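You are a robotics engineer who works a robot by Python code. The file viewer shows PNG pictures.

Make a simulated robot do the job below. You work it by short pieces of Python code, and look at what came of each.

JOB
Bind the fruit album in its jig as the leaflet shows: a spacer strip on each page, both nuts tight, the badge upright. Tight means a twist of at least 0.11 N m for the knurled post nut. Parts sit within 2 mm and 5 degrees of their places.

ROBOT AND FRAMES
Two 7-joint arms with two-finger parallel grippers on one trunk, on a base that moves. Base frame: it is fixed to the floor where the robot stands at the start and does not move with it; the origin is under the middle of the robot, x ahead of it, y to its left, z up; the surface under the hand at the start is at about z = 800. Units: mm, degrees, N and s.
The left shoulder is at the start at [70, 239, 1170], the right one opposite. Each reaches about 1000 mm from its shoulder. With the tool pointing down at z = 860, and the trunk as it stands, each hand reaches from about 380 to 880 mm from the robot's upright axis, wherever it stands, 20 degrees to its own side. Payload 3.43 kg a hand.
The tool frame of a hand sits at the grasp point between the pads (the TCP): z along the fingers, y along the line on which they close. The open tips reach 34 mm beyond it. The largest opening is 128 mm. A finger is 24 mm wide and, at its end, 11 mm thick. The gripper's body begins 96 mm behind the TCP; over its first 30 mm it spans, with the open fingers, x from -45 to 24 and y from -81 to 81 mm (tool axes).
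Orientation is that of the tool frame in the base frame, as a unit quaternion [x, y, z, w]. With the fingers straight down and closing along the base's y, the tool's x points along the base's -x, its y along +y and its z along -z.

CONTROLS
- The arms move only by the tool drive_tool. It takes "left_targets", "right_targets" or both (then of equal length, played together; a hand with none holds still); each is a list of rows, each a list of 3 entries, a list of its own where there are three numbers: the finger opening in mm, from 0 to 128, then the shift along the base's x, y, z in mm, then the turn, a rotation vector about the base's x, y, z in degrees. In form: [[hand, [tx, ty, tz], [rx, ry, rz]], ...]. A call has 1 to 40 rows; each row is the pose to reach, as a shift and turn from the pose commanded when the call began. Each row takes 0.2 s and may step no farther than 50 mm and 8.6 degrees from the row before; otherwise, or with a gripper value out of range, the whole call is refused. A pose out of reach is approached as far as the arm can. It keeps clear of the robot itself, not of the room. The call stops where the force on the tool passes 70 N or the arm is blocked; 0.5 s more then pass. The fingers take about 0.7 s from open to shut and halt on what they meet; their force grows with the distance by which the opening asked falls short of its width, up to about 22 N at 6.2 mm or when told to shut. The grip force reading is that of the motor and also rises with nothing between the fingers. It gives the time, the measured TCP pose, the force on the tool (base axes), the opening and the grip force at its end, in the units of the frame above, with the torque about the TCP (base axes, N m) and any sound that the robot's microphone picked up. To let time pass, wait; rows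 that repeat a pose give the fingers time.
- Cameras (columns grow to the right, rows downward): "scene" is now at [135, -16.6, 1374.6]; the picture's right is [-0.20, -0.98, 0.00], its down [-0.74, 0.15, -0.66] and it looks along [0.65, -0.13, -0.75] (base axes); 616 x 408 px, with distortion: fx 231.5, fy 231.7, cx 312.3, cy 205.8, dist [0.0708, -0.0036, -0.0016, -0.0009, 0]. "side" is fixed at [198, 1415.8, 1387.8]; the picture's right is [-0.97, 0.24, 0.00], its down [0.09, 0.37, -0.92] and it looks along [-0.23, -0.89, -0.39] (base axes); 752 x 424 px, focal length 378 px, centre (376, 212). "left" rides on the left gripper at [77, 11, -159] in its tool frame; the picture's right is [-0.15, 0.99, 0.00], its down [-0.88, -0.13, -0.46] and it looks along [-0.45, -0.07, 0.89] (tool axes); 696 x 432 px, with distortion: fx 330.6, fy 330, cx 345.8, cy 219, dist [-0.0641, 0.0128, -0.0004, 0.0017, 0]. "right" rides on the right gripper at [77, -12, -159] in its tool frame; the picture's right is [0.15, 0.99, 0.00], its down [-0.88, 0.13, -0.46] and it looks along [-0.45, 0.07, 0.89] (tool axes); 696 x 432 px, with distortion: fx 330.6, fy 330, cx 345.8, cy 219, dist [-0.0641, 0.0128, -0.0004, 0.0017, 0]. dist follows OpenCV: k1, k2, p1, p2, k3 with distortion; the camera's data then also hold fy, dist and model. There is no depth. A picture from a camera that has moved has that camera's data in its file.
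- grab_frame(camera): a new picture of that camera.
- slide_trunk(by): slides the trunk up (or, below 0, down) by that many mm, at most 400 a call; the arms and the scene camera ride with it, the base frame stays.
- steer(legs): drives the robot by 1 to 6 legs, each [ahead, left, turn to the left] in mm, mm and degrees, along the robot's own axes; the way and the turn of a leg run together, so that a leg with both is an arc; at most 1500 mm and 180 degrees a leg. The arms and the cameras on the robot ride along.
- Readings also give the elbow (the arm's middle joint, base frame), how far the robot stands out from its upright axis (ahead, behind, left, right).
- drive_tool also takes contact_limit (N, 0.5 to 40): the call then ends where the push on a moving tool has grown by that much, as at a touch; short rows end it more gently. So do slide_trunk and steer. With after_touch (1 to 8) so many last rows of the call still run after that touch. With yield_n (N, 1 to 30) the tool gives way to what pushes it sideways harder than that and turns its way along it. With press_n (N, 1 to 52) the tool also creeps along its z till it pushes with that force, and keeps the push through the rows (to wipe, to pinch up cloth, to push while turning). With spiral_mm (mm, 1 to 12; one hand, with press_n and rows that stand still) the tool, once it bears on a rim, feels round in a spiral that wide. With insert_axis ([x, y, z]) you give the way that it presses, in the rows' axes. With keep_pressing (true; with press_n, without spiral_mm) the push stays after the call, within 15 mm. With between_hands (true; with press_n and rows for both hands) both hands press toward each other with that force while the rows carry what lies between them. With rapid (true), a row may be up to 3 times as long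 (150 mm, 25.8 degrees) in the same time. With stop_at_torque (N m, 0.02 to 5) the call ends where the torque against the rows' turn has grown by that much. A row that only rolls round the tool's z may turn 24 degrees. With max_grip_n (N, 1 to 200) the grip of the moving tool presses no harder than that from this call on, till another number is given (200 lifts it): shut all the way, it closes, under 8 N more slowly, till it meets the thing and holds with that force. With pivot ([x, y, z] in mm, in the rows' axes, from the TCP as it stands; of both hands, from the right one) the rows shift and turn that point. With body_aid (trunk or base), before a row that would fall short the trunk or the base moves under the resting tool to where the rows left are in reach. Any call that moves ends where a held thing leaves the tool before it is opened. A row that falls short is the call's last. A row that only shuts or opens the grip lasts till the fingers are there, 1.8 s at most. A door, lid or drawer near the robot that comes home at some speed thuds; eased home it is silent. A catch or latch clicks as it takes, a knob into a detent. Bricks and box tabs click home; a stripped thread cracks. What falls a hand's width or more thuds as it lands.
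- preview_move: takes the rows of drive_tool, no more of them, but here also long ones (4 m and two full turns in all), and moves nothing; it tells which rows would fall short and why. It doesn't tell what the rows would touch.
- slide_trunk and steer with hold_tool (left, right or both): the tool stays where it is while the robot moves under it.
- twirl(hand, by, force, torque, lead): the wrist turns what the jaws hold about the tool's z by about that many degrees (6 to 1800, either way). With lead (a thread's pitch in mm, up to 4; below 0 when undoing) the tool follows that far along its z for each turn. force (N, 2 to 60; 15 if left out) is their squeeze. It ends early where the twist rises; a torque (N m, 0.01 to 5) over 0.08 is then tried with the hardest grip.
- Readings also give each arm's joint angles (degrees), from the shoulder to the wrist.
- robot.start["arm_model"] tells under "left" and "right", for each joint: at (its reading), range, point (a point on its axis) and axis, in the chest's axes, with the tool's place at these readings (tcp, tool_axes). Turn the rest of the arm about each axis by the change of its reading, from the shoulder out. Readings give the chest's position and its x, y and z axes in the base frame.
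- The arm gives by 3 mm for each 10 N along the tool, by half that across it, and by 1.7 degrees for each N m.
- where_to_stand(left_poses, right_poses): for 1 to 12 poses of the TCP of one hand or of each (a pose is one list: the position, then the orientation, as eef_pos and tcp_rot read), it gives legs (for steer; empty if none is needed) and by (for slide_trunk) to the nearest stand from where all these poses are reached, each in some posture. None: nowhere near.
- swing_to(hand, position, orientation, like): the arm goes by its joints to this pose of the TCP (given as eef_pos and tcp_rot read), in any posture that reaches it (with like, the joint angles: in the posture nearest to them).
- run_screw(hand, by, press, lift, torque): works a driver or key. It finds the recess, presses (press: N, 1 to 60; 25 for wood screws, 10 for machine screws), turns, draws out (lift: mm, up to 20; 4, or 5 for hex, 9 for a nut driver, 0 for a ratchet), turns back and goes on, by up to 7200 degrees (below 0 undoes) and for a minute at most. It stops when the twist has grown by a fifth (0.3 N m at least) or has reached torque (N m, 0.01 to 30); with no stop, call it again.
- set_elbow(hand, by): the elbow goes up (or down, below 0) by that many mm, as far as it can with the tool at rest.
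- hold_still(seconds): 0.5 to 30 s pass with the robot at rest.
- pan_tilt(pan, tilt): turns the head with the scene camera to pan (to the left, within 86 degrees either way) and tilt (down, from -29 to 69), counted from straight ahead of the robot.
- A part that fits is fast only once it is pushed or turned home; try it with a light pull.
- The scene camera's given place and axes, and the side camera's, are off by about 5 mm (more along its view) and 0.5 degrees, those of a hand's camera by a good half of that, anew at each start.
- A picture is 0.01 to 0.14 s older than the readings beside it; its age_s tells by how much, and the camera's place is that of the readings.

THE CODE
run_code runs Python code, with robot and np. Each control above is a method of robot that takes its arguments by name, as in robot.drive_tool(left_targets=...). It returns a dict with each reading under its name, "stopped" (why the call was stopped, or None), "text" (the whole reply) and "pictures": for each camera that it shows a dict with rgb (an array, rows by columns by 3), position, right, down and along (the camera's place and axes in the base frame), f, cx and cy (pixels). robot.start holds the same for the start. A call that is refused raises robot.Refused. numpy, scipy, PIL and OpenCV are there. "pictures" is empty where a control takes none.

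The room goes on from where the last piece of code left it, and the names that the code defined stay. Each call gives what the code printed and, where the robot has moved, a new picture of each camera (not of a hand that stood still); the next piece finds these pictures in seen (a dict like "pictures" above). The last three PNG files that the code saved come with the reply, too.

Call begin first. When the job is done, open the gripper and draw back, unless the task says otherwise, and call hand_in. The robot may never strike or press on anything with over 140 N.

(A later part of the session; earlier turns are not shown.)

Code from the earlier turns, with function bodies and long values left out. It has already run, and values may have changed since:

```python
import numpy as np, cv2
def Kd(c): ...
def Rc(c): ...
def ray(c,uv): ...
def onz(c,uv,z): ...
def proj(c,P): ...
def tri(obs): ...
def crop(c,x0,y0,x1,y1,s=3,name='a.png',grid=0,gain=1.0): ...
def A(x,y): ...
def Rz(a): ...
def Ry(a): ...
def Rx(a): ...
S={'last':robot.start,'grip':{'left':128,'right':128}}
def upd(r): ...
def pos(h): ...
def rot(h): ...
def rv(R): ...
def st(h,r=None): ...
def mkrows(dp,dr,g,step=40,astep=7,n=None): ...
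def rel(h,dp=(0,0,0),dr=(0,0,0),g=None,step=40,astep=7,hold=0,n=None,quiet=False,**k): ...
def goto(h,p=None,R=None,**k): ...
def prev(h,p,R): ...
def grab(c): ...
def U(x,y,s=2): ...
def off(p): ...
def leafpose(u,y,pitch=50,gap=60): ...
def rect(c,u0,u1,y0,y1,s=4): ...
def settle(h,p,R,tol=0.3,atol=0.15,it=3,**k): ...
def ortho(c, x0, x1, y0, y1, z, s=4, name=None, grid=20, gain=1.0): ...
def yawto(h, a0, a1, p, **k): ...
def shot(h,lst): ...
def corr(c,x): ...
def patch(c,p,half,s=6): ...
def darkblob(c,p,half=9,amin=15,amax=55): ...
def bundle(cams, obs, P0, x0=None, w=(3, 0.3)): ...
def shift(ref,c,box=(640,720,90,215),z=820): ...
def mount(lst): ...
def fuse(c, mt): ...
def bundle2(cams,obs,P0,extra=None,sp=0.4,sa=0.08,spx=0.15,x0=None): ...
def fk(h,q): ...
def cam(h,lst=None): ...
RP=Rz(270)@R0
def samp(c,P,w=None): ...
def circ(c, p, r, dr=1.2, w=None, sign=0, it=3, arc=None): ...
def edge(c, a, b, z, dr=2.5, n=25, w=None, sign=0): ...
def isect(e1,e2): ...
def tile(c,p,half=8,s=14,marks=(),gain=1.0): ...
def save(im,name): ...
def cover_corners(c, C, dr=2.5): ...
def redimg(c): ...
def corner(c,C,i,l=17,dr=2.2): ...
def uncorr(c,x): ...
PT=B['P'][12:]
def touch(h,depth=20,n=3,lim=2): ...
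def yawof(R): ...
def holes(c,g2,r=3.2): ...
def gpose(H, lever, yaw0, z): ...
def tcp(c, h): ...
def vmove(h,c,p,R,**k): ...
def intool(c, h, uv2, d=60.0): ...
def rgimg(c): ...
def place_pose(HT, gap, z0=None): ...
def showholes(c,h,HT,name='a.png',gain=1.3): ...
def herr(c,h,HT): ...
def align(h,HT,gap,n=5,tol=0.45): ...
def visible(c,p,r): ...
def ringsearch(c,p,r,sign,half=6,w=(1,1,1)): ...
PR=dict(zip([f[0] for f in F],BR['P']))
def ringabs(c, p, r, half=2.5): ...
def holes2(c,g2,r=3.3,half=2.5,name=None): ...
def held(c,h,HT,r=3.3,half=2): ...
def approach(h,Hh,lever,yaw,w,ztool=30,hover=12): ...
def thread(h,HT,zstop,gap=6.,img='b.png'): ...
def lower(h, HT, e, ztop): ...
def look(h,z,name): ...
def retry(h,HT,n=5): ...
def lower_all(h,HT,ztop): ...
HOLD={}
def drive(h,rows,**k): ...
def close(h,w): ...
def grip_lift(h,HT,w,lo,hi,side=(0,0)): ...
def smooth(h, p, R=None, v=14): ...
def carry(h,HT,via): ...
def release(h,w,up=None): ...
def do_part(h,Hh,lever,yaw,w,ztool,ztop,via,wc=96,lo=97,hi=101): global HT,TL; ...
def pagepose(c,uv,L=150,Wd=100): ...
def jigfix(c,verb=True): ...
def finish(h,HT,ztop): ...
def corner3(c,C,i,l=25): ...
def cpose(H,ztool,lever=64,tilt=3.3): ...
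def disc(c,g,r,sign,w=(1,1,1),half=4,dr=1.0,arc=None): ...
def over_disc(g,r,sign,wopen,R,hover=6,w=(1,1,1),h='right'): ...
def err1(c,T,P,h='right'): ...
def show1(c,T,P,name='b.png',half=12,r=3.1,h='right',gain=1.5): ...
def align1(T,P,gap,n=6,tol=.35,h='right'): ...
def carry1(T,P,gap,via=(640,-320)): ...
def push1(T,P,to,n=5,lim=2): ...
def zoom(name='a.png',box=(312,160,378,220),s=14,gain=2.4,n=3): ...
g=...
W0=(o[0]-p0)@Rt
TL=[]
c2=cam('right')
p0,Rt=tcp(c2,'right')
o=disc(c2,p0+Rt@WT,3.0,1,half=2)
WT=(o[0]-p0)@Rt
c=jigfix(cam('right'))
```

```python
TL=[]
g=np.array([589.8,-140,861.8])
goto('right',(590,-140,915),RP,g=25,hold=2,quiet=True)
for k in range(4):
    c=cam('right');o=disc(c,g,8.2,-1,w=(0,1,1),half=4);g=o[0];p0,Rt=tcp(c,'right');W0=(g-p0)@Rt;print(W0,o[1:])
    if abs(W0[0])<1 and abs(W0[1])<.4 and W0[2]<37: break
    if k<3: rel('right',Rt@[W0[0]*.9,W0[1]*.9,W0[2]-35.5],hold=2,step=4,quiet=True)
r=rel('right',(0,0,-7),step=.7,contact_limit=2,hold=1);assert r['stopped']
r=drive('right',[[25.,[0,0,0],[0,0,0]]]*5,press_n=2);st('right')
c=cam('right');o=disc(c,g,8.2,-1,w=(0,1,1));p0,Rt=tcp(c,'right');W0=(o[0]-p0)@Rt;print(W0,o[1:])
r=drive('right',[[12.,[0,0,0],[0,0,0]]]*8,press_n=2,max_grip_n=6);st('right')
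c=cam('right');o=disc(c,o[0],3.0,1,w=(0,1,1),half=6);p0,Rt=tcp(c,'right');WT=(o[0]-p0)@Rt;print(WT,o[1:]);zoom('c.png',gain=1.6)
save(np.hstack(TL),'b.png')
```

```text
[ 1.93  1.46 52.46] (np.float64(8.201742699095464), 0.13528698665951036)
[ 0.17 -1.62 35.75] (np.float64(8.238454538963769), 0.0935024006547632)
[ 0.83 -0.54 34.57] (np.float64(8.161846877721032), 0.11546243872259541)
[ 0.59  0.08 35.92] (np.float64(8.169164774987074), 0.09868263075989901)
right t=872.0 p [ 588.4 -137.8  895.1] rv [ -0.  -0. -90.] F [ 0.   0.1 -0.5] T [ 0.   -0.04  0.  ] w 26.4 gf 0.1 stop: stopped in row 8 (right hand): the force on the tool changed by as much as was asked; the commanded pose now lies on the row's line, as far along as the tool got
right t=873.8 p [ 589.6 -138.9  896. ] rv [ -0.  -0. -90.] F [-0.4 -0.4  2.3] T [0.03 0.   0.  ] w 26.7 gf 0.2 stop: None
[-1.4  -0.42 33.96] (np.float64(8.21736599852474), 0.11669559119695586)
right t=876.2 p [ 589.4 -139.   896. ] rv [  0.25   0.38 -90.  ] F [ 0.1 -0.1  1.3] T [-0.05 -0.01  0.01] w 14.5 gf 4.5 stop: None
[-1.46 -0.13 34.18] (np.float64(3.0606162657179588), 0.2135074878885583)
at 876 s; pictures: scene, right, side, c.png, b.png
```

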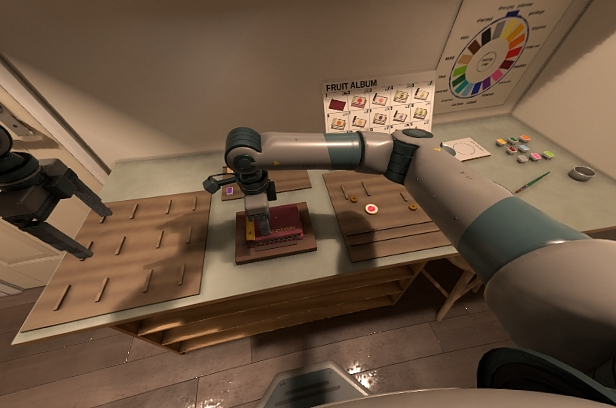

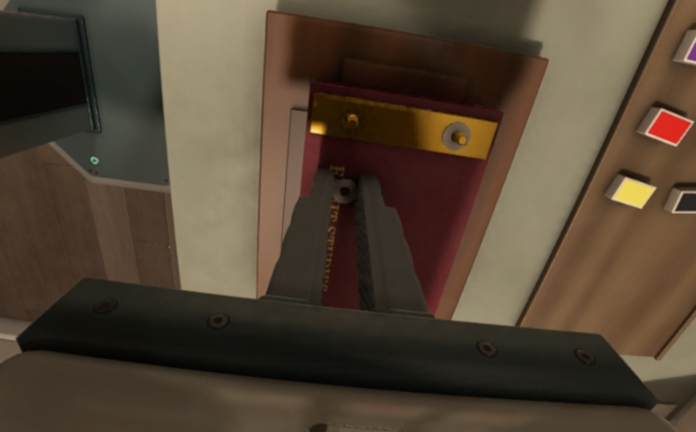

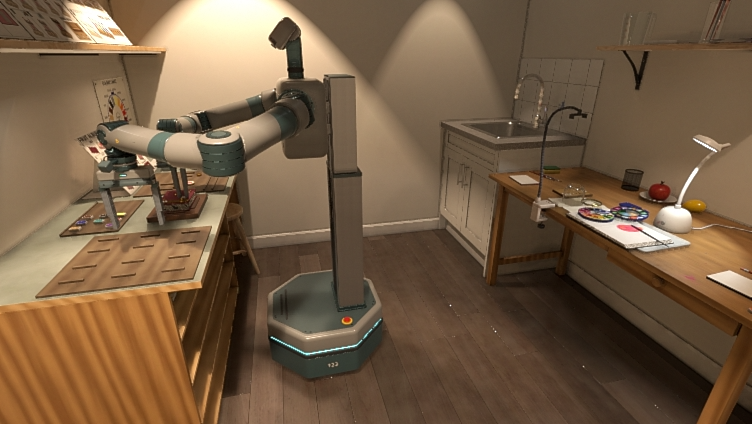

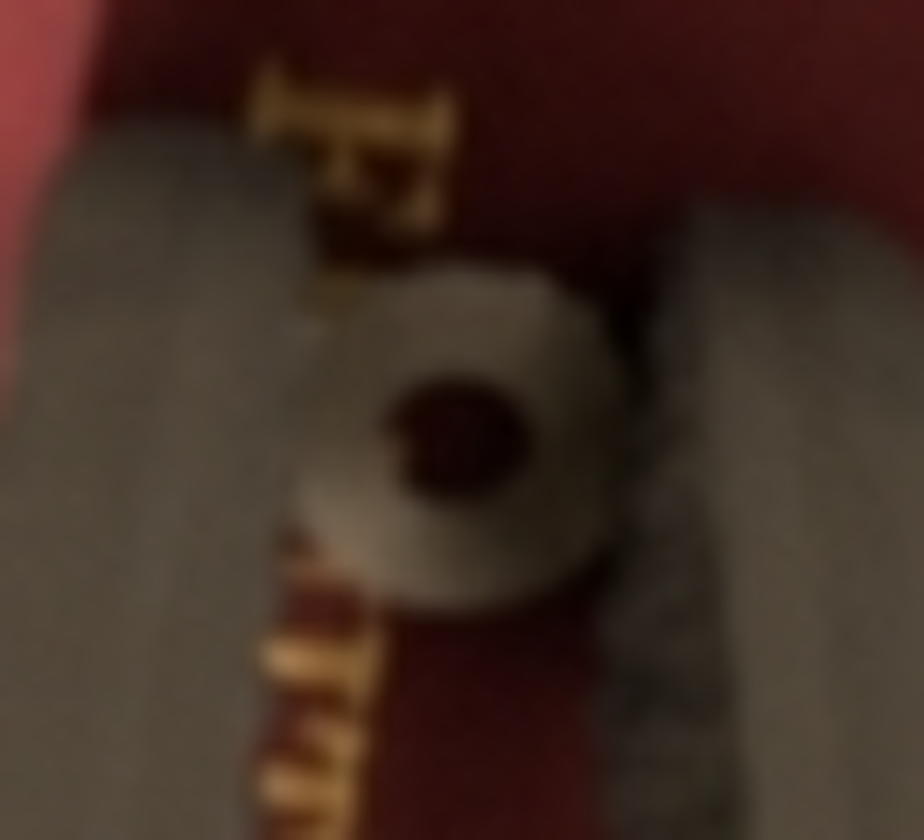

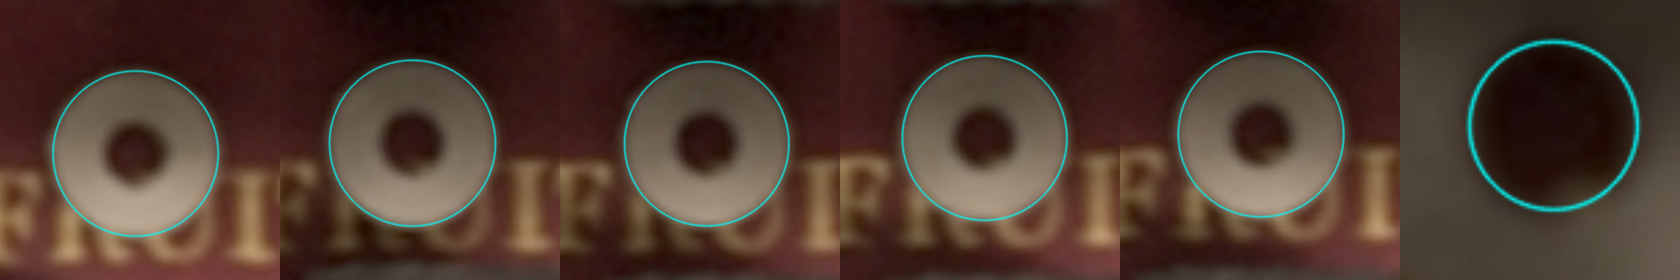

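```python
WT=np.array([-.57,-.25,32.0]);HOLD['right']=S['last']['right_grip_width']
rel('right',(0,0,17.5),step=3,quiet=True)
p=PT[0]+[0,0,4.5]-RP@WT
smooth('right',p+[-1.2,.3,0],RP,10)
c,e=align1(WT,PT[0],3.0,n=5,tol=.4);show1(c,WT,PT[0]);zoom('c.png',n=1)
```

```text
jig dx -1.34 dy 0.82 n 82 scat [0.07, 0.06, 0.1]
err [-0.85  0.55  4.19]
err [0.74 0.69 4.06]
err [ 0.42 -1.23  2.47]
err [-0.77  0.17  3.46]
err [ 1.06 -0.19  1.96]
at 883 s; pictures: scene, right, side, b.png, c.png
```

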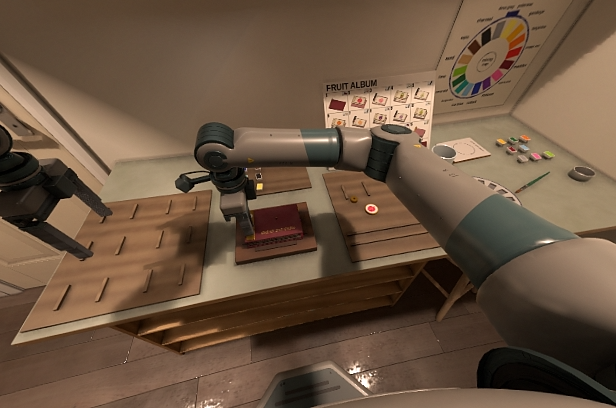

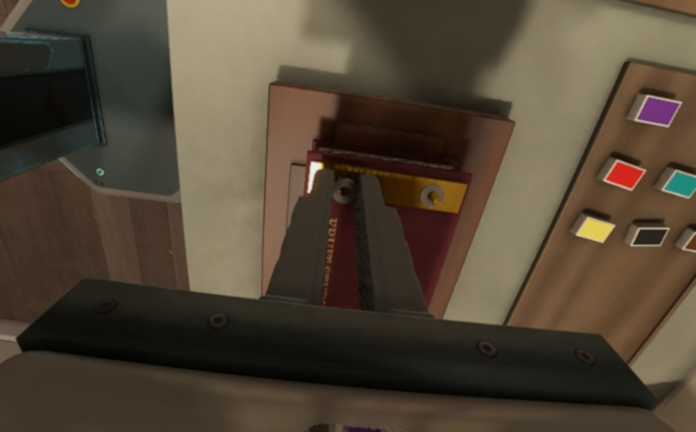

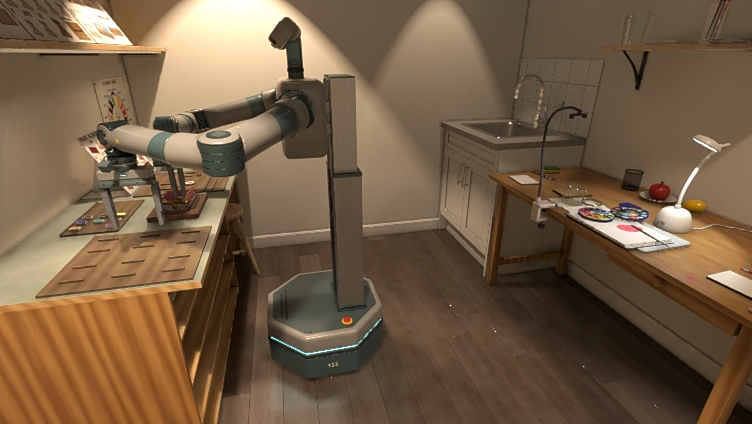

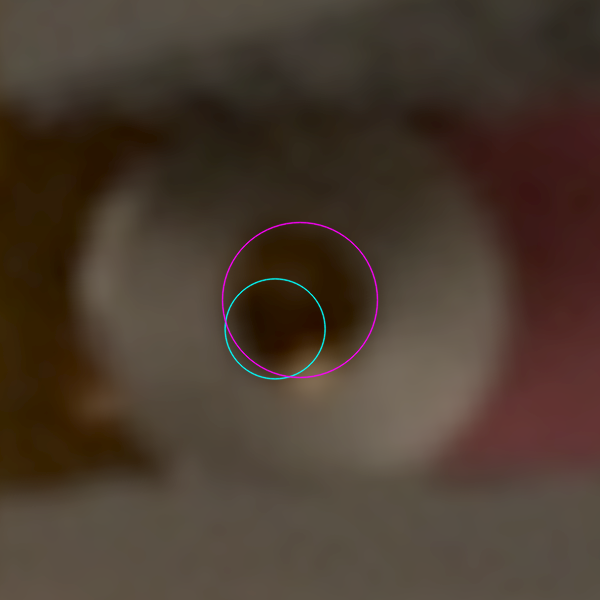

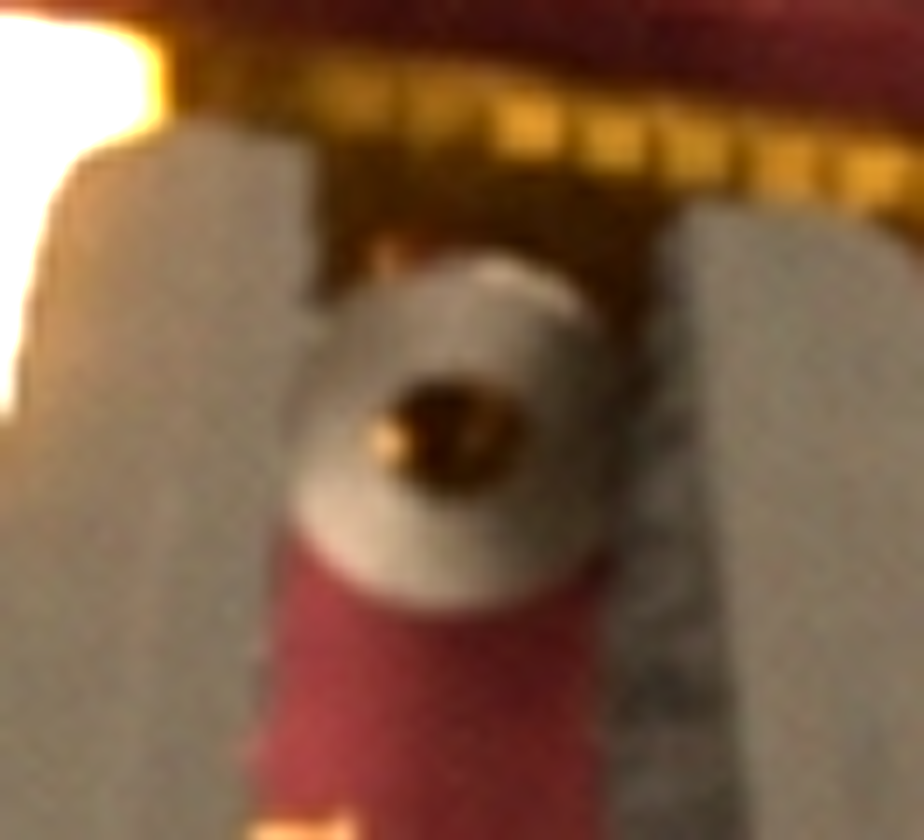

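```python
rel('right',(-.55,-.1,0),hold=1,quiet=True)
c=jigfix(cam('right'),False);e=err1(c,WT,PT[0]);print(e)
r=rel('right',(0,0,-8),step=.8,contact_limit=2,hold=1)
c=jigfix(cam('right'),False);e=err1(c,WT,PT[0]);print(e);zoom('c.png',n=2)
```

```text
[-0.04 -0.89  3.15]
right t=885.7 p [586.2 -94.8 904.5] rv [  0.13  -0.64 -90.  ] F [2.  1.5 0.3] T [ 0.06 -0.02  0.  ] w 14.5 gf 4.9 stop: None
[-0.65 -0.04 -4.52]
at 886 s; pictures: scene, right, side, c.png
```

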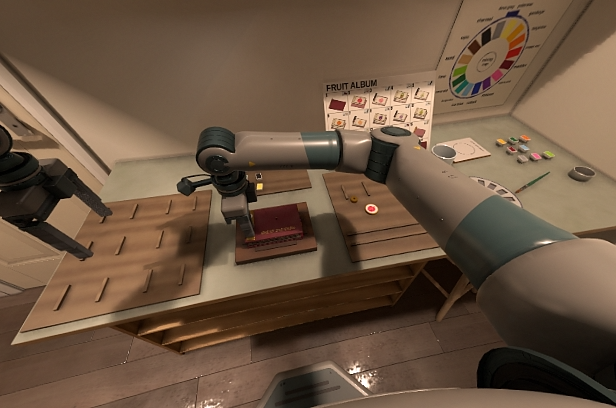

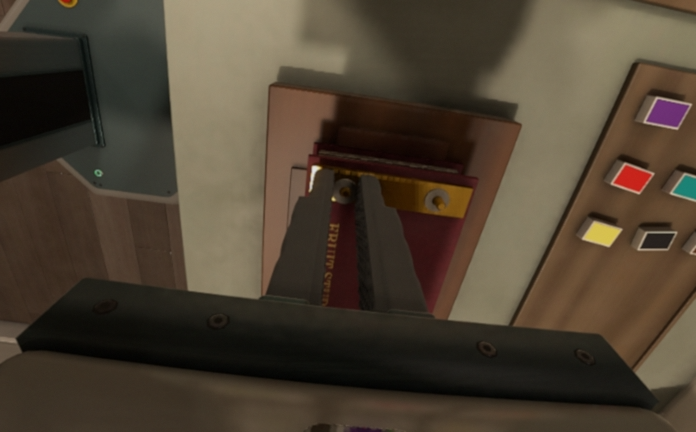

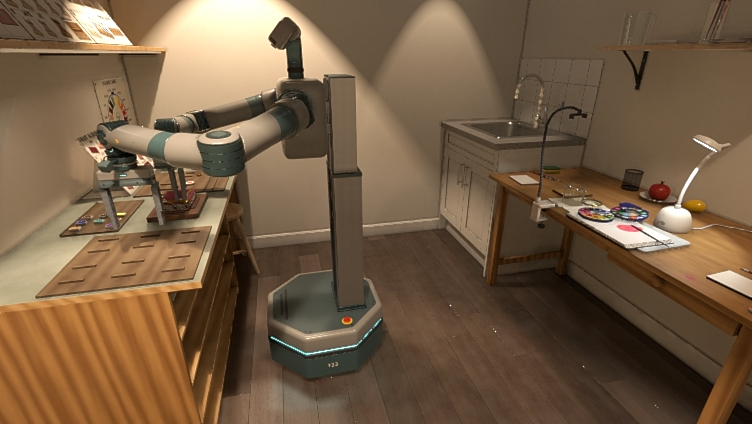

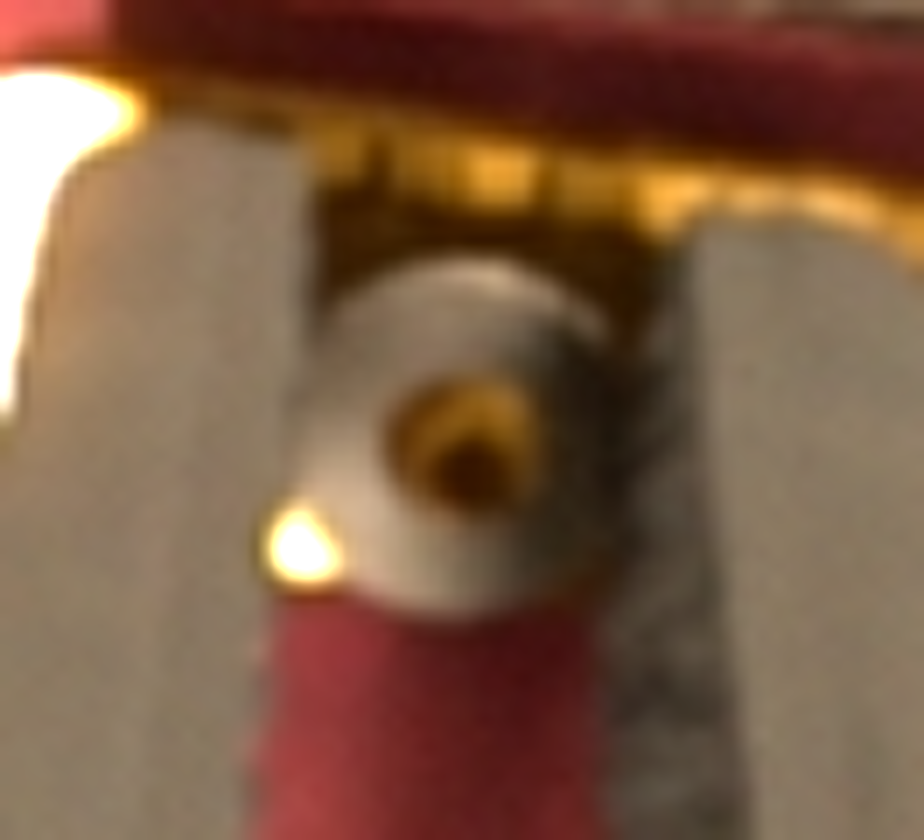

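```python
r=rel('right',(.4,.2,-5),step=.8,contact_limit=2.5,hold=1)
release('right',34,35)
rel('right',(28,0,0),g=90,hold=3,max_grip_n=200)
c=jigfix(cam('right'));ortho(c,570,670,-130,-60,866,10,'a.png',10,1.3)
TL=[]
goto('right',(680,-400,935),RP,g=38,quiet=True)
c,o=over_disc(PR['n1'],2.9,1,38,RP,3,w=(1,1,0))
p0,Rt=tcp(c,'right');print((o[0]-p0)@Rt);zoom('c.png',(305,150,385,225),11,1.6)
save(np.hstack(TL),'b.png')
```

```text
right t=887.5 p [586.5 -94.3 899. ] rv [  0.13  -0.64 -90.16] F [-0.1 -0.5  1.1] T [-0.04  0.    0.03] w 14.5 gf 4.7 stop: None
right t=890.0 p [586.  -95.  933.5] rv [ -0.    -0.51 -90.16] F [-0.1 -0.1 -0.2] T [ 0.04  0.   -0.04] w 33.7 gf 0.1 stop: None
right t=890.9 p [616.5 -95.  932.8] rv [ -0.38  -0.51 -90.  ] F [ 0.   0.1 -0.2] T [0.   0.01 0.01] w 89.9 gf 0.0 stop: None
  jig dx -1.78 dy 0.49 n 82 scat [0.04, 0.08, 0.14]
off [-1.71 -1.31  7.84] r 3.20 fit 0.07
off [ 0.44 -1.56  0.08] r 3.18 fit 0.10
off [-0.26  0.64 -0.12] r 3.23 fit 0.09
off [0.49 0.08 1.47] r 3.26 fit 0.11
[-0.08 -0.4  38.48]
at 898 s; pictures: scene, right, side, a.png, c.png, b.png
```

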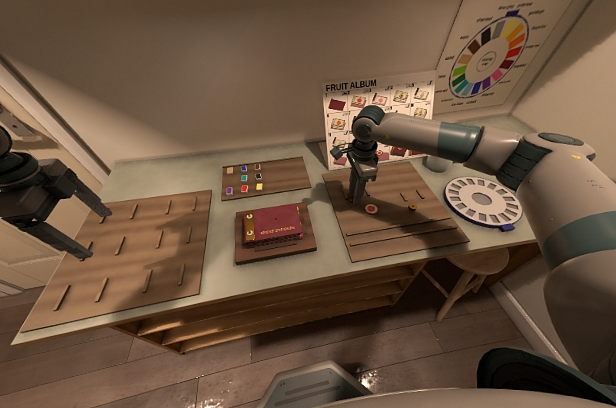

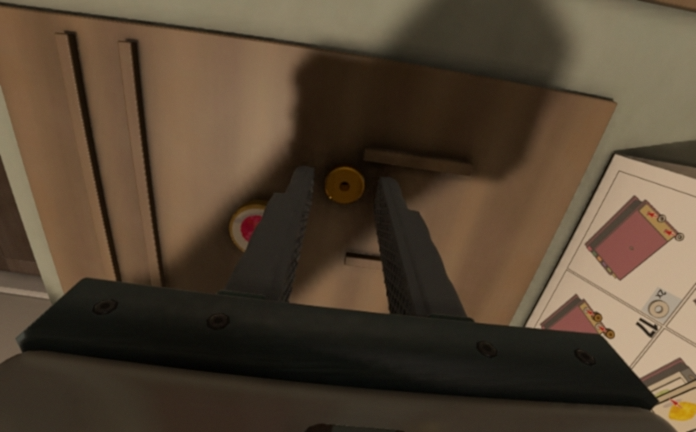

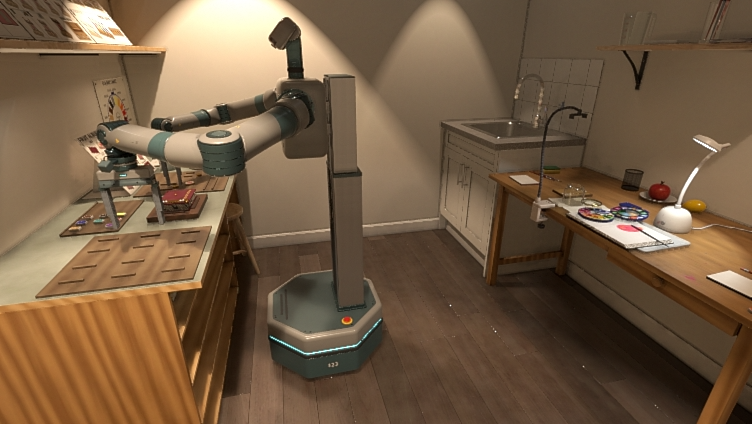

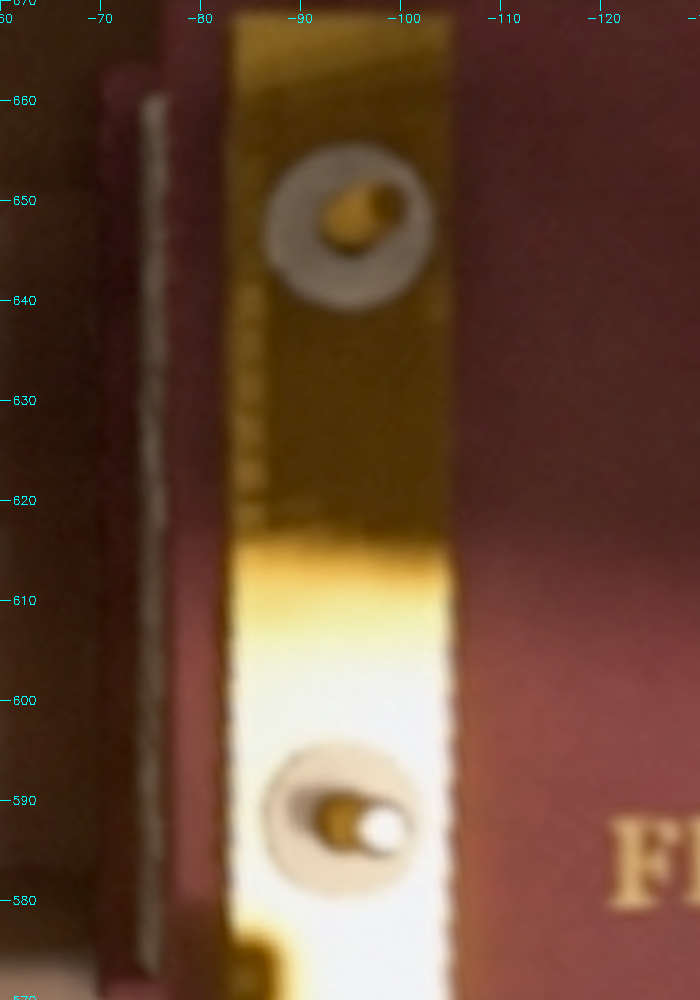

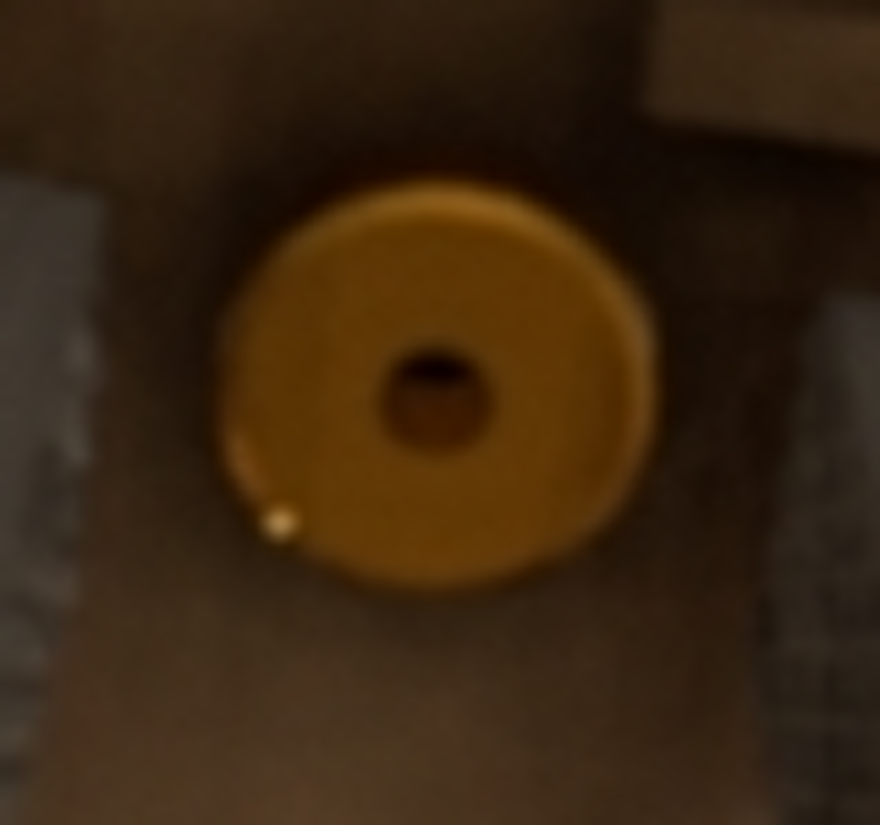

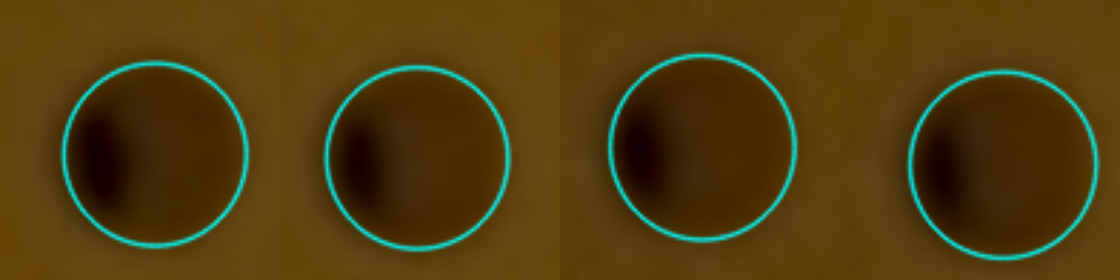

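```python
def pick_round(g,r,sign,w,ztool,wc,lo,hi):
    for k in range(4):
        c=cam('right');o=disc(c,g,r,sign,w,half=3);p0,Rt=tcp(c,'right');T=(o[0]-p0)@Rt;print('in tool',T,o[1:])
        if abs(T[0])<.5 and abs(T[1])<.6 and abs(T[2]-ztool)<.8 or k==3: break
        r_=rel('right',Rt@[T[0]*.7,T[1]*.7,(T[2]-ztool)*(1 if k==0 else .7)],hold=2,step=2,contact_limit=3,quiet=True);assert not r_['stopped']
    close('right',wc);assert lo<S['last']['right_grip_width']<hi
    HOLD['right']=S['last']['right_grip_width']
    c=cam('right');o=disc(c,o[0],r,sign,w,half=3);p0,Rt=tcp(c,'right');T=(o[0]-p0)@Rt;print('held',T,o[1:])
    rel('right',(0,0,20),step=4,hold=1)
    c=cam('right');p0,Rt=tcp(c,'right');o=disc(c,p0+Rt@T,r,sign,w,half=3);T2=(o[0]-p0)@Rt;print('lifted',T2,o[1:])
    return T2
TL=[]
NT=pick_round(PR['n1'],3.1,1,(1,1,0),25.6,19,22,27)
zoom('c.png',(305,150,385,225),11,1.6);save(np.hstack(TL),'b.png')
```

```text
in tool [-0.   -0.44 38.48] (np.float64(3.2087514256230554), 0.09623703198198187)
in tool [-0.84 -0.85 24.17] (np.float64(3.2284563625561082), 0.08625890644202)
in tool [-0.59 -0.43 25.18] (np.float64(3.264401922607068), 0.07016431677959496)
in tool [-0.07 -0.18 25.43] (np.float64(3.272758755199215), 0.06581917414426969)
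right t=903.0 p [ 689.7 -440.4  844.5] rv [  0.13  -0.   -90.  ] F [-0.8 -0.6  1.9] T [-0.03 -0.03  0.03] w 23.9 gf 18.7 stop: None
held [ 0.95 -0.29 25.  ] (np.float64(3.219279624857423), 0.11070694502389349)
right t=904.5 p [ 689.9 -441.1  863.1] rv [  0.13  -0.   -90.  ] F [-0.7  0.1  0.7] T [ 0.    0.02 -0.02] w 23.9 gf 18.8 stop: None
lifted [ 0.94 -0.44 25.  ] (np.float64(3.2264277233667746), 0.19708910615597697)
at 904 s; pictures: scene, right, side, c.png, b.png
```

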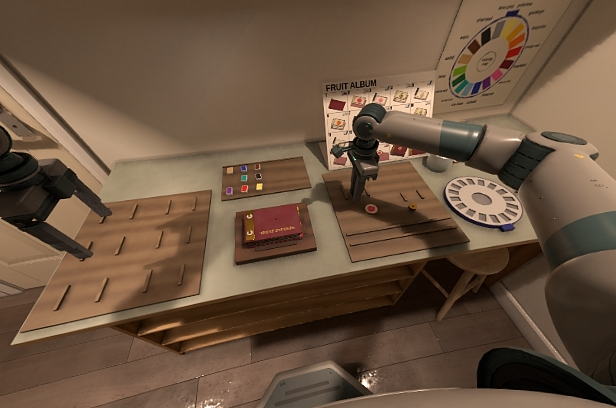

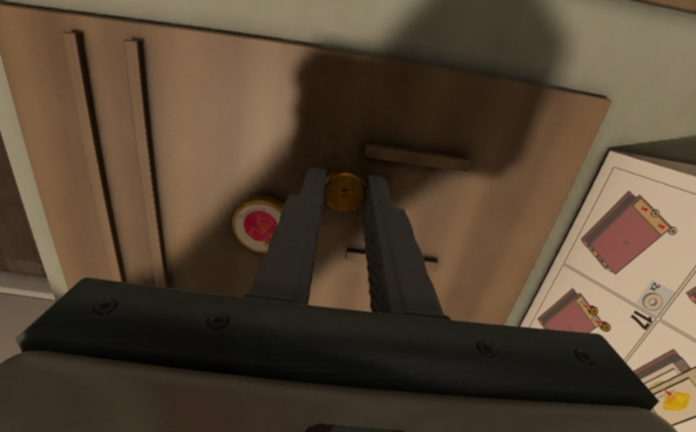

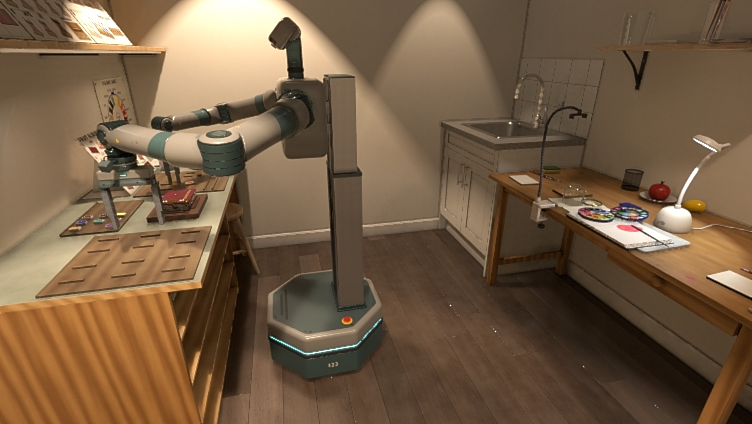

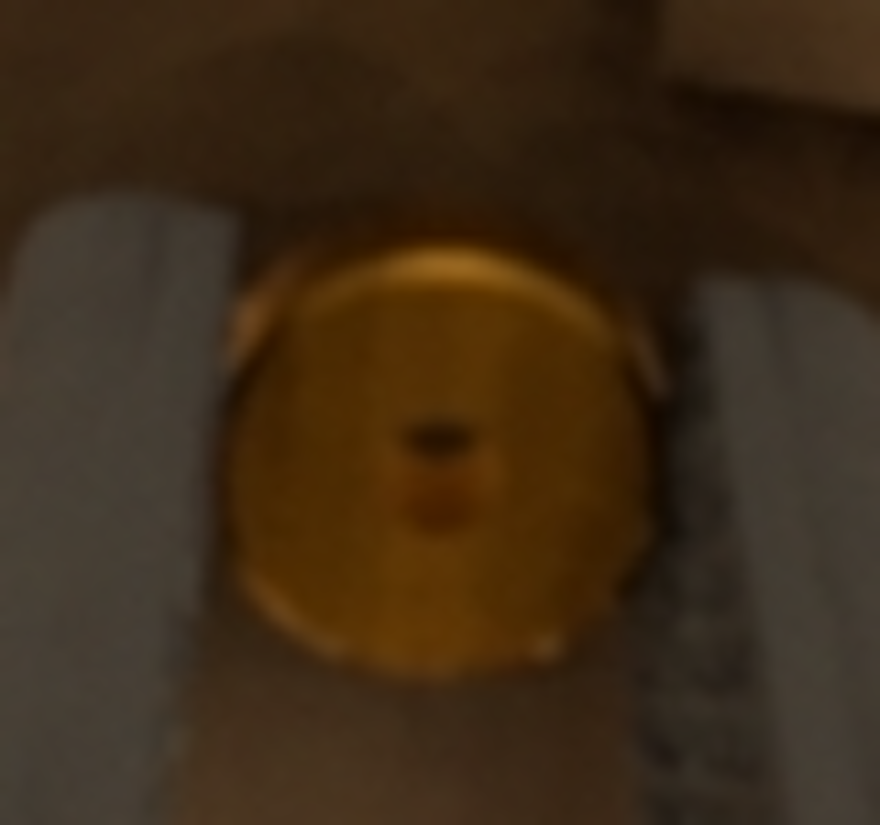

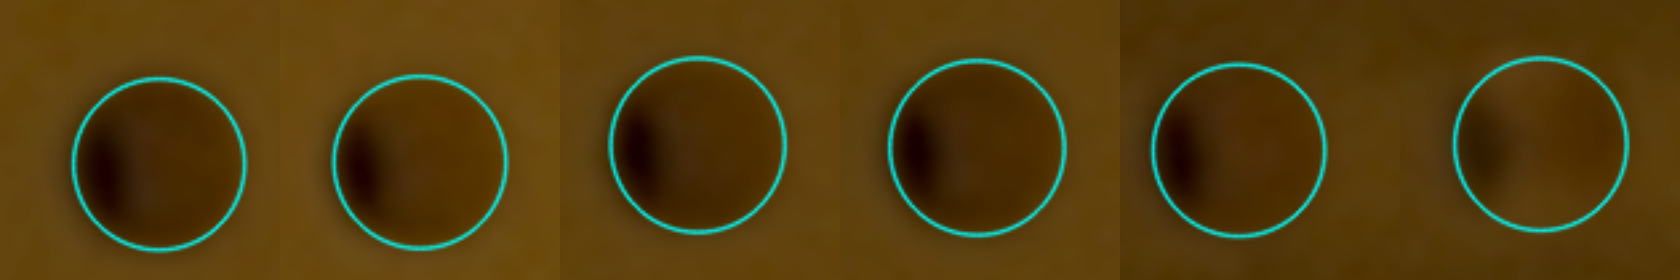

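```python
NT=np.array([.85,-.3,25.2])
def align2(T,P,gap,n=5,tol=.35,h='right'):
    cum=np.zeros(2);bs=[]
    for k in range(n):
        c=jigfix(cam(h),k==0);e=err1(c,T,P,h);print('err',e);bs.append(e[:2]-cum)
        if (k>0 and np.linalg.norm(e[:2])<tol and abs(e[2]-gap)<1.2) or k==n-1: break
        d=-(.6*np.mean(bs,0)+.4*bs[-1])-cum;cum+=d
        rel(h,(d[0],d[1],0 if abs(e[2]-gap)<.9 else gap-e[2]),hold=2,quiet=True)
    return c,e
carry1(NT,PT[1],14)
c,e=align2(NT,PT[1],13)
r=rel('right',(-.3*e[0],-.3*e[1],-9),step=.8,contact_limit=3,hold=1)
c=jigfix(cam('right'),False);e=err1(c,NT,PT[1]);print(e);zoom('c.png',(305,150,385,225),11,1.6)
```

```text
jig dx -1.34 dy -0.24 n 82 scat [0.06, 0.12, 0.13]
  jig dx -0.69 dy -0.01 n 82 scat [0.07, 0.1, 0.14]
err [-0.06  0.84 16.26]
err [-0.06  0.8  12.91]
err [ 0.61 -0.21 12.52]
err [-0.74 -0.84 11.77]
err [-0.1   0.16 13.76]
right t=921.8 p [647.  -96.  908.4] rv [ -0.    -0.13 -90.  ] F [ 1.4 -0.1  0.6] T [ 0.01 -0.01 -0.03] w 23.9 gf 18.2 stop: stopped in row 13 (right hand): the force on the tool changed by as much as was asked; the commanded pose now lies on the row's line, as far along as the tool got
[-0.47  0.22  6.44]
at 922 s; pictures: scene, right, side, c.png
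```

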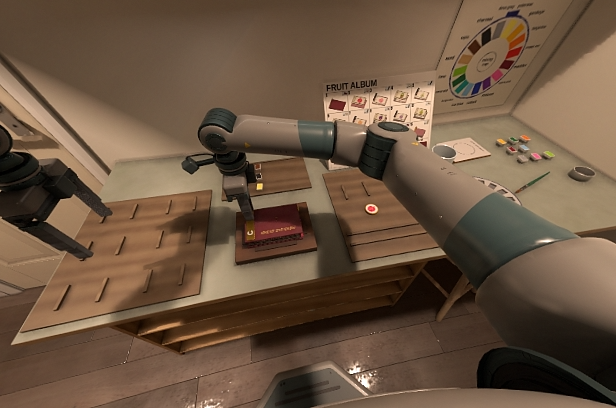

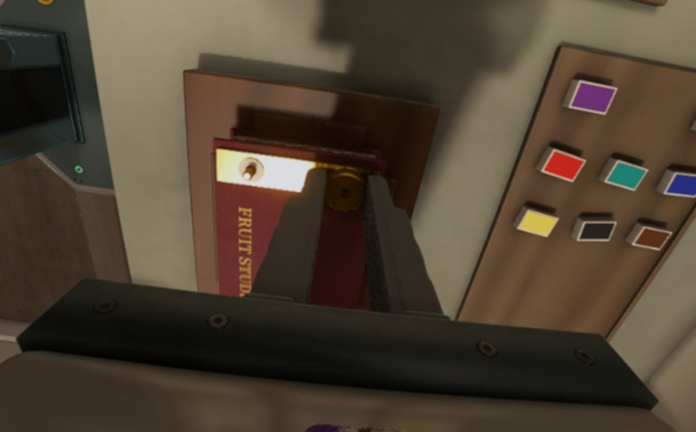

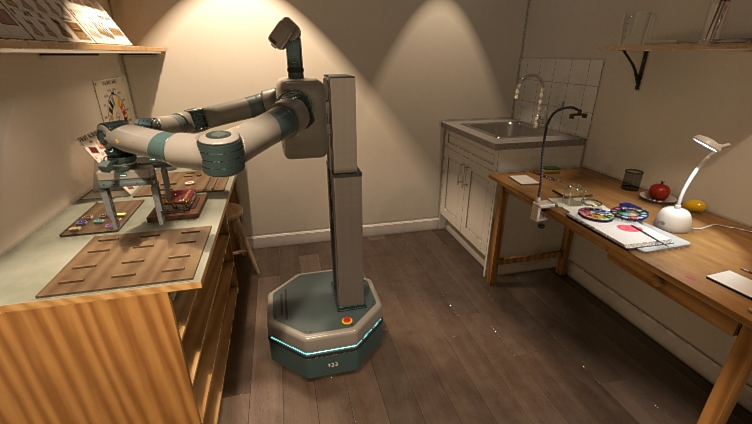

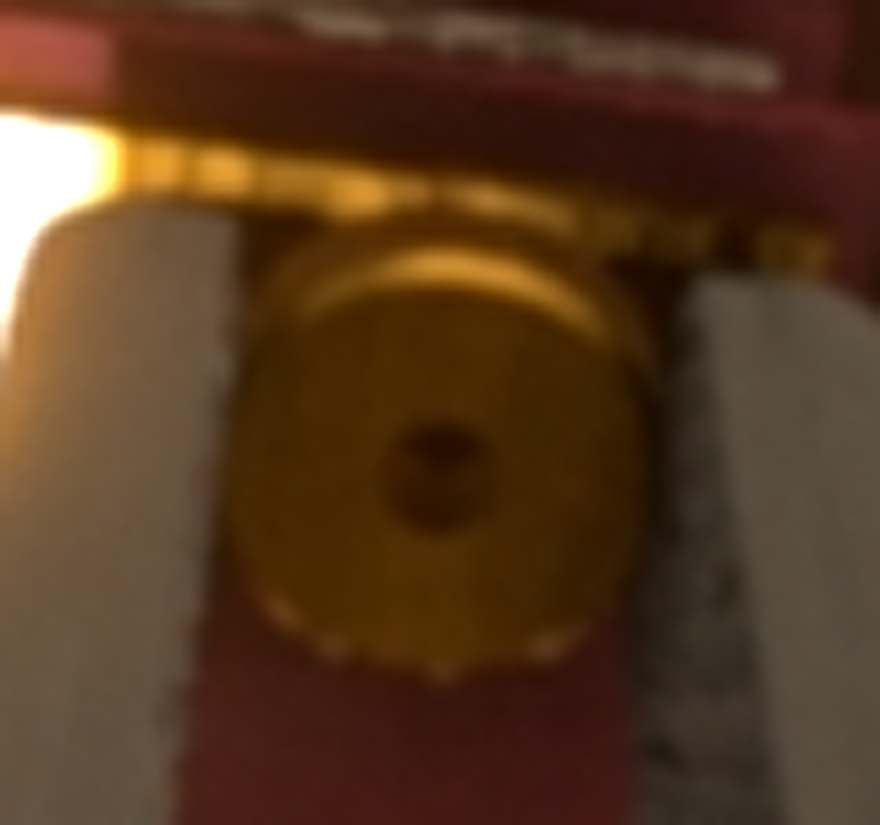

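```python
print(S['last']['right_joint angles'])
def turn(a,T,press=4,tq=.15,step=15,**k):
    n=int(np.ceil(abs(a)/step));g=float(S['grip']['right'])
    rows=[[g,[0,0,0],[0,0,a*i/n]] for i in range(1,n+1)]+[[g,[0,0,0],[0,0,a]]]
    pv=rot('right')@np.array([T[0],T[1],0])
    kw=dict(pivot=[float(v) for v in pv],stop_at_torque=tq,**k)
    if press: kw['press_n']=press
    r=upd(robot.drive_tool(right_targets=rows,**kw));st('right');return r
r=turn(-140,NT,step=8);print(r['text'])
```

```text
[77.7, 3.9, -81.6, 85.0, -103.3, 96.1, -11.0]
right t=926.0 p [646.4 -93.9 906.1] rv [  0.    -0.14 130.31] F [2.2 2.2 5.1] T [ 0.07 -0.06  0.02] w 22.6 gf 11.6 stop: None
time_s: 926.0
left_eef_pos: [623.8, 250.9, 950.5]
left_tcp_rot: [0.707, 0.707, -0.002, 0.002]
left_force: [-0.3, -0.3, -0.5]
left_torque: [-0.01, -0.03, 0.02]
left_grip_width: 110.2
left_gripper_force: 0.1
left_joint angles: [75.8, 65.3, -73.3, 104.2, 85.1, -94.8, -51.8]
left_elbow: [339.1, 431.2, 1161.3]
right_eef_pos: [646.4, -93.9, 906.1]
right_tcp_rot: [0.907, -0.42, 0.0, -0.001]
right_force: [2.2, 2.2, 5.1]
right_torque: [0.07, -0.06, 0.02]
right_grip_width: 22.6
right_gripper_force: 11.6
right_joint angles: [69.7, 1.9, -70.4, 85.0, -112.9, 105.5, 125.7]
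right_elbow: [534.2, -408.2, 1064.8]
right joints allow a turn about the tool's z of: [50.0, -300.0]
trunk travel left (down, up): [-684.0, 256.0]
robot x, y, heading: [57.5, -181.3, -0.7]
stands out: [669.0, 299.0, 697.0, 307.0]
chest position: [62.8, -180.5, 1204.0]
chest axes: [[1.0, -0.0065, -0.0039], [0.0065, 1.0, -0.0023], [0.0039, 0.0023, 1.0]]
head pan, tilt: [-11.3, 48.6]
at 926 s; pictures: scene, right, side
```

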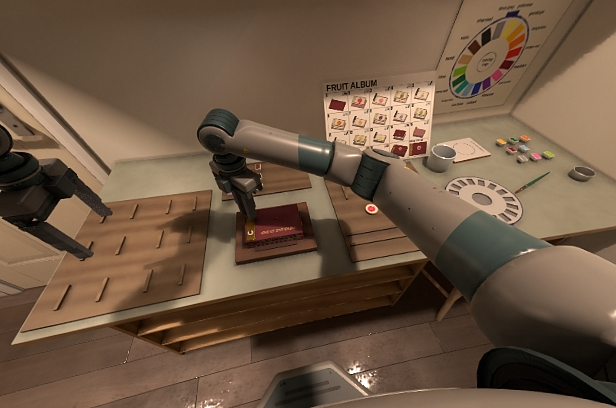

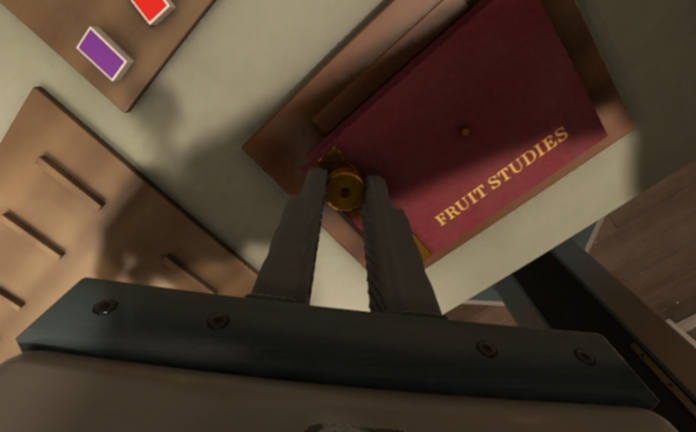

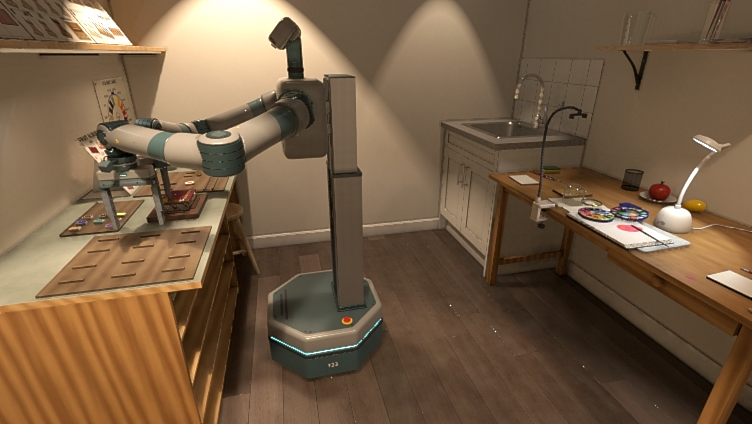

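```python
HOLD.pop('right',None)
def fmean(t=1.0):
    r=upd(robot.hold_still(seconds=t));st('right');return np.array(r['right_force'])
fmean()
rel('right',(0,0,1.5),step=.5,hold=1);fmean()
rel('right',(0,0,1.0),step=.5,hold=1);fmean()
```

```text
right t=927.0 p [646.5 -94.  906.1] rv [  0.14  -0.29 130.2 ] F [1.9 2.2 5.2] T [ 0.06 -0.05  0.01] w 22.6 gf 11.2 stop: None
right t=928.0 p [646.5 -94.  906.1] rv [  0.14  -0.14 130.2 ] F [1.4 1.6 0.3] T [ 0.07 -0.09 -0.03] w 22.6 gf 12.1 stop: None
right t=929.0 p [646.4 -94.  906.1] rv [  0.14  -0.14 130.2 ] F [1.6 1.7 0.6] T [ 0.09 -0.07  0.04] w 22.6 gf 11.5 stop: None
right t=929.7 p [646.4 -94.1 906.2] rv [  0.14  -0.29 130.2 ] F [ 3.2  2.7 -2.4] T [ 0.04 -0.12  0.01] w 22.6 gf 11.5 stop: None
right t=930.7 p [646.3 -94.2 906.2] rv [  0.    -0.29 130.2 ] F [ 4.1  2.2 -1.4] T [ 0.07 -0.1   0.02] w 22.6 gf 11.5 stop: None
at 931 s; pictures: scene, side
```

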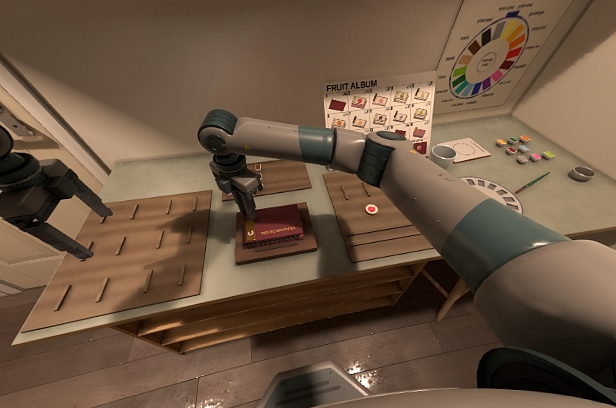

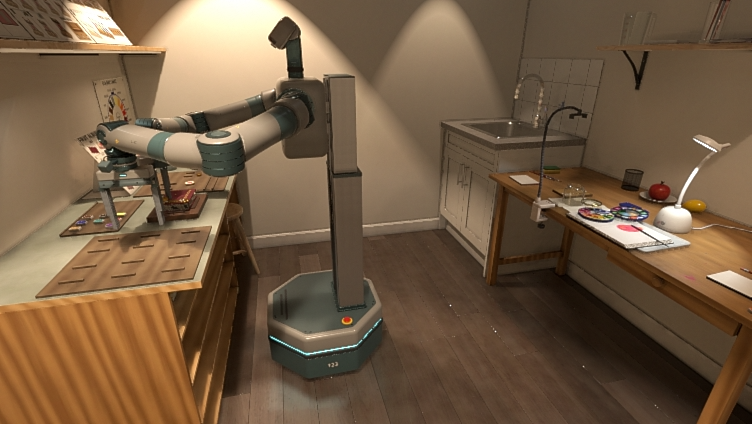

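```python
rel('right',(.4,.3,-1.0),hold=1);fmean(.6)
r=upd(robot.twirl(hand='right',by=720,force=15,lead=0.8));print(r['text']);S['grip']['right']=r['right_grip_width']
c=cam('right');p0,Rt=tcp(c,'right');TL=[];o=disc(c,p0+Rt@[0,0,25.2],3.1,1,(1,1,0),half=3);print((o[0]-p0)@Rt,o[1:]);zoom('c.png',(305,150,385,225),11,1.6)
```

```text
right t=931.2 p [646.4 -94.2 906.1] rv [  0.14  -0.14 130.2 ] F [ 0.6  0.7 -0.6] T [ 0.09 -0.03  0.03] w 22.6 gf 10.8 stop: None
right t=931.8 p [646.5 -94.2 906.1] rv [  0.14  -0.14 130.2 ] F [ 1.8 -0.1 -2.4] T [ 0.04 -0.05  0.01] w 22.6 gf 11.3 stop: None
time_s: 973.4
left_eef_pos: [623.9, 250.8, 950.4]
left_tcp_rot: [0.707, 0.707, -0.002, 0.002]
left_force: [0.2, -0.3, 0.0]
left_mean force: [-0.01, 0.04, 0.03]
left_torque: [0.01, 0.02, 0.01]
left_grip_width: 110.2
left_gripper_force: 0.0
left_joint angles: [75.7, 65.4, -73.4, 104.1, 85.1, -94.7, -51.9]
left_elbow: [336.0, 431.2, 1162.2]
right_eef_pos: [646.6, -97.0, 905.7]
right_tcp_rot: [0.907, -0.42, -0.005, -0.005]
right_force: [-0.5, 0.2, -0.1]
right_mean force: [0.09, -0.09, 0.27]
right_torque: [-0.03, 0.03, 0.02]
right_grip_width: 35.8
right_gripper_force: 0.1
right_joint angles: [79.0, 4.5, -84.1, 85.1, -101.2, 93.0, 129.0]
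right_elbow: [551.6, -427.8, 1126.7]
trunk travel left (down, up): [-686.0, 254.0]
robot x, y, heading: [57.4, -181.3, -0.7]
stands out: [671.0, 299.0, 697.0, 310.0]
chest position: [63.6, -179.3, 1205.4]
chest axes: [[1.0, -0.0065, -0.0042], [0.0065, 1.0, -0.002], [0.0042, 0.002, 1.0]]
head pan, tilt: [-11.3, 48.6]
fingers rolled: 720.0
strokes: 5
[ 0.19 -0.67 25.2 ] (np.float64(3.2299746687835404), 0.11759986190382098)
at 973 s; pictures: scene, right, side, c.png
```

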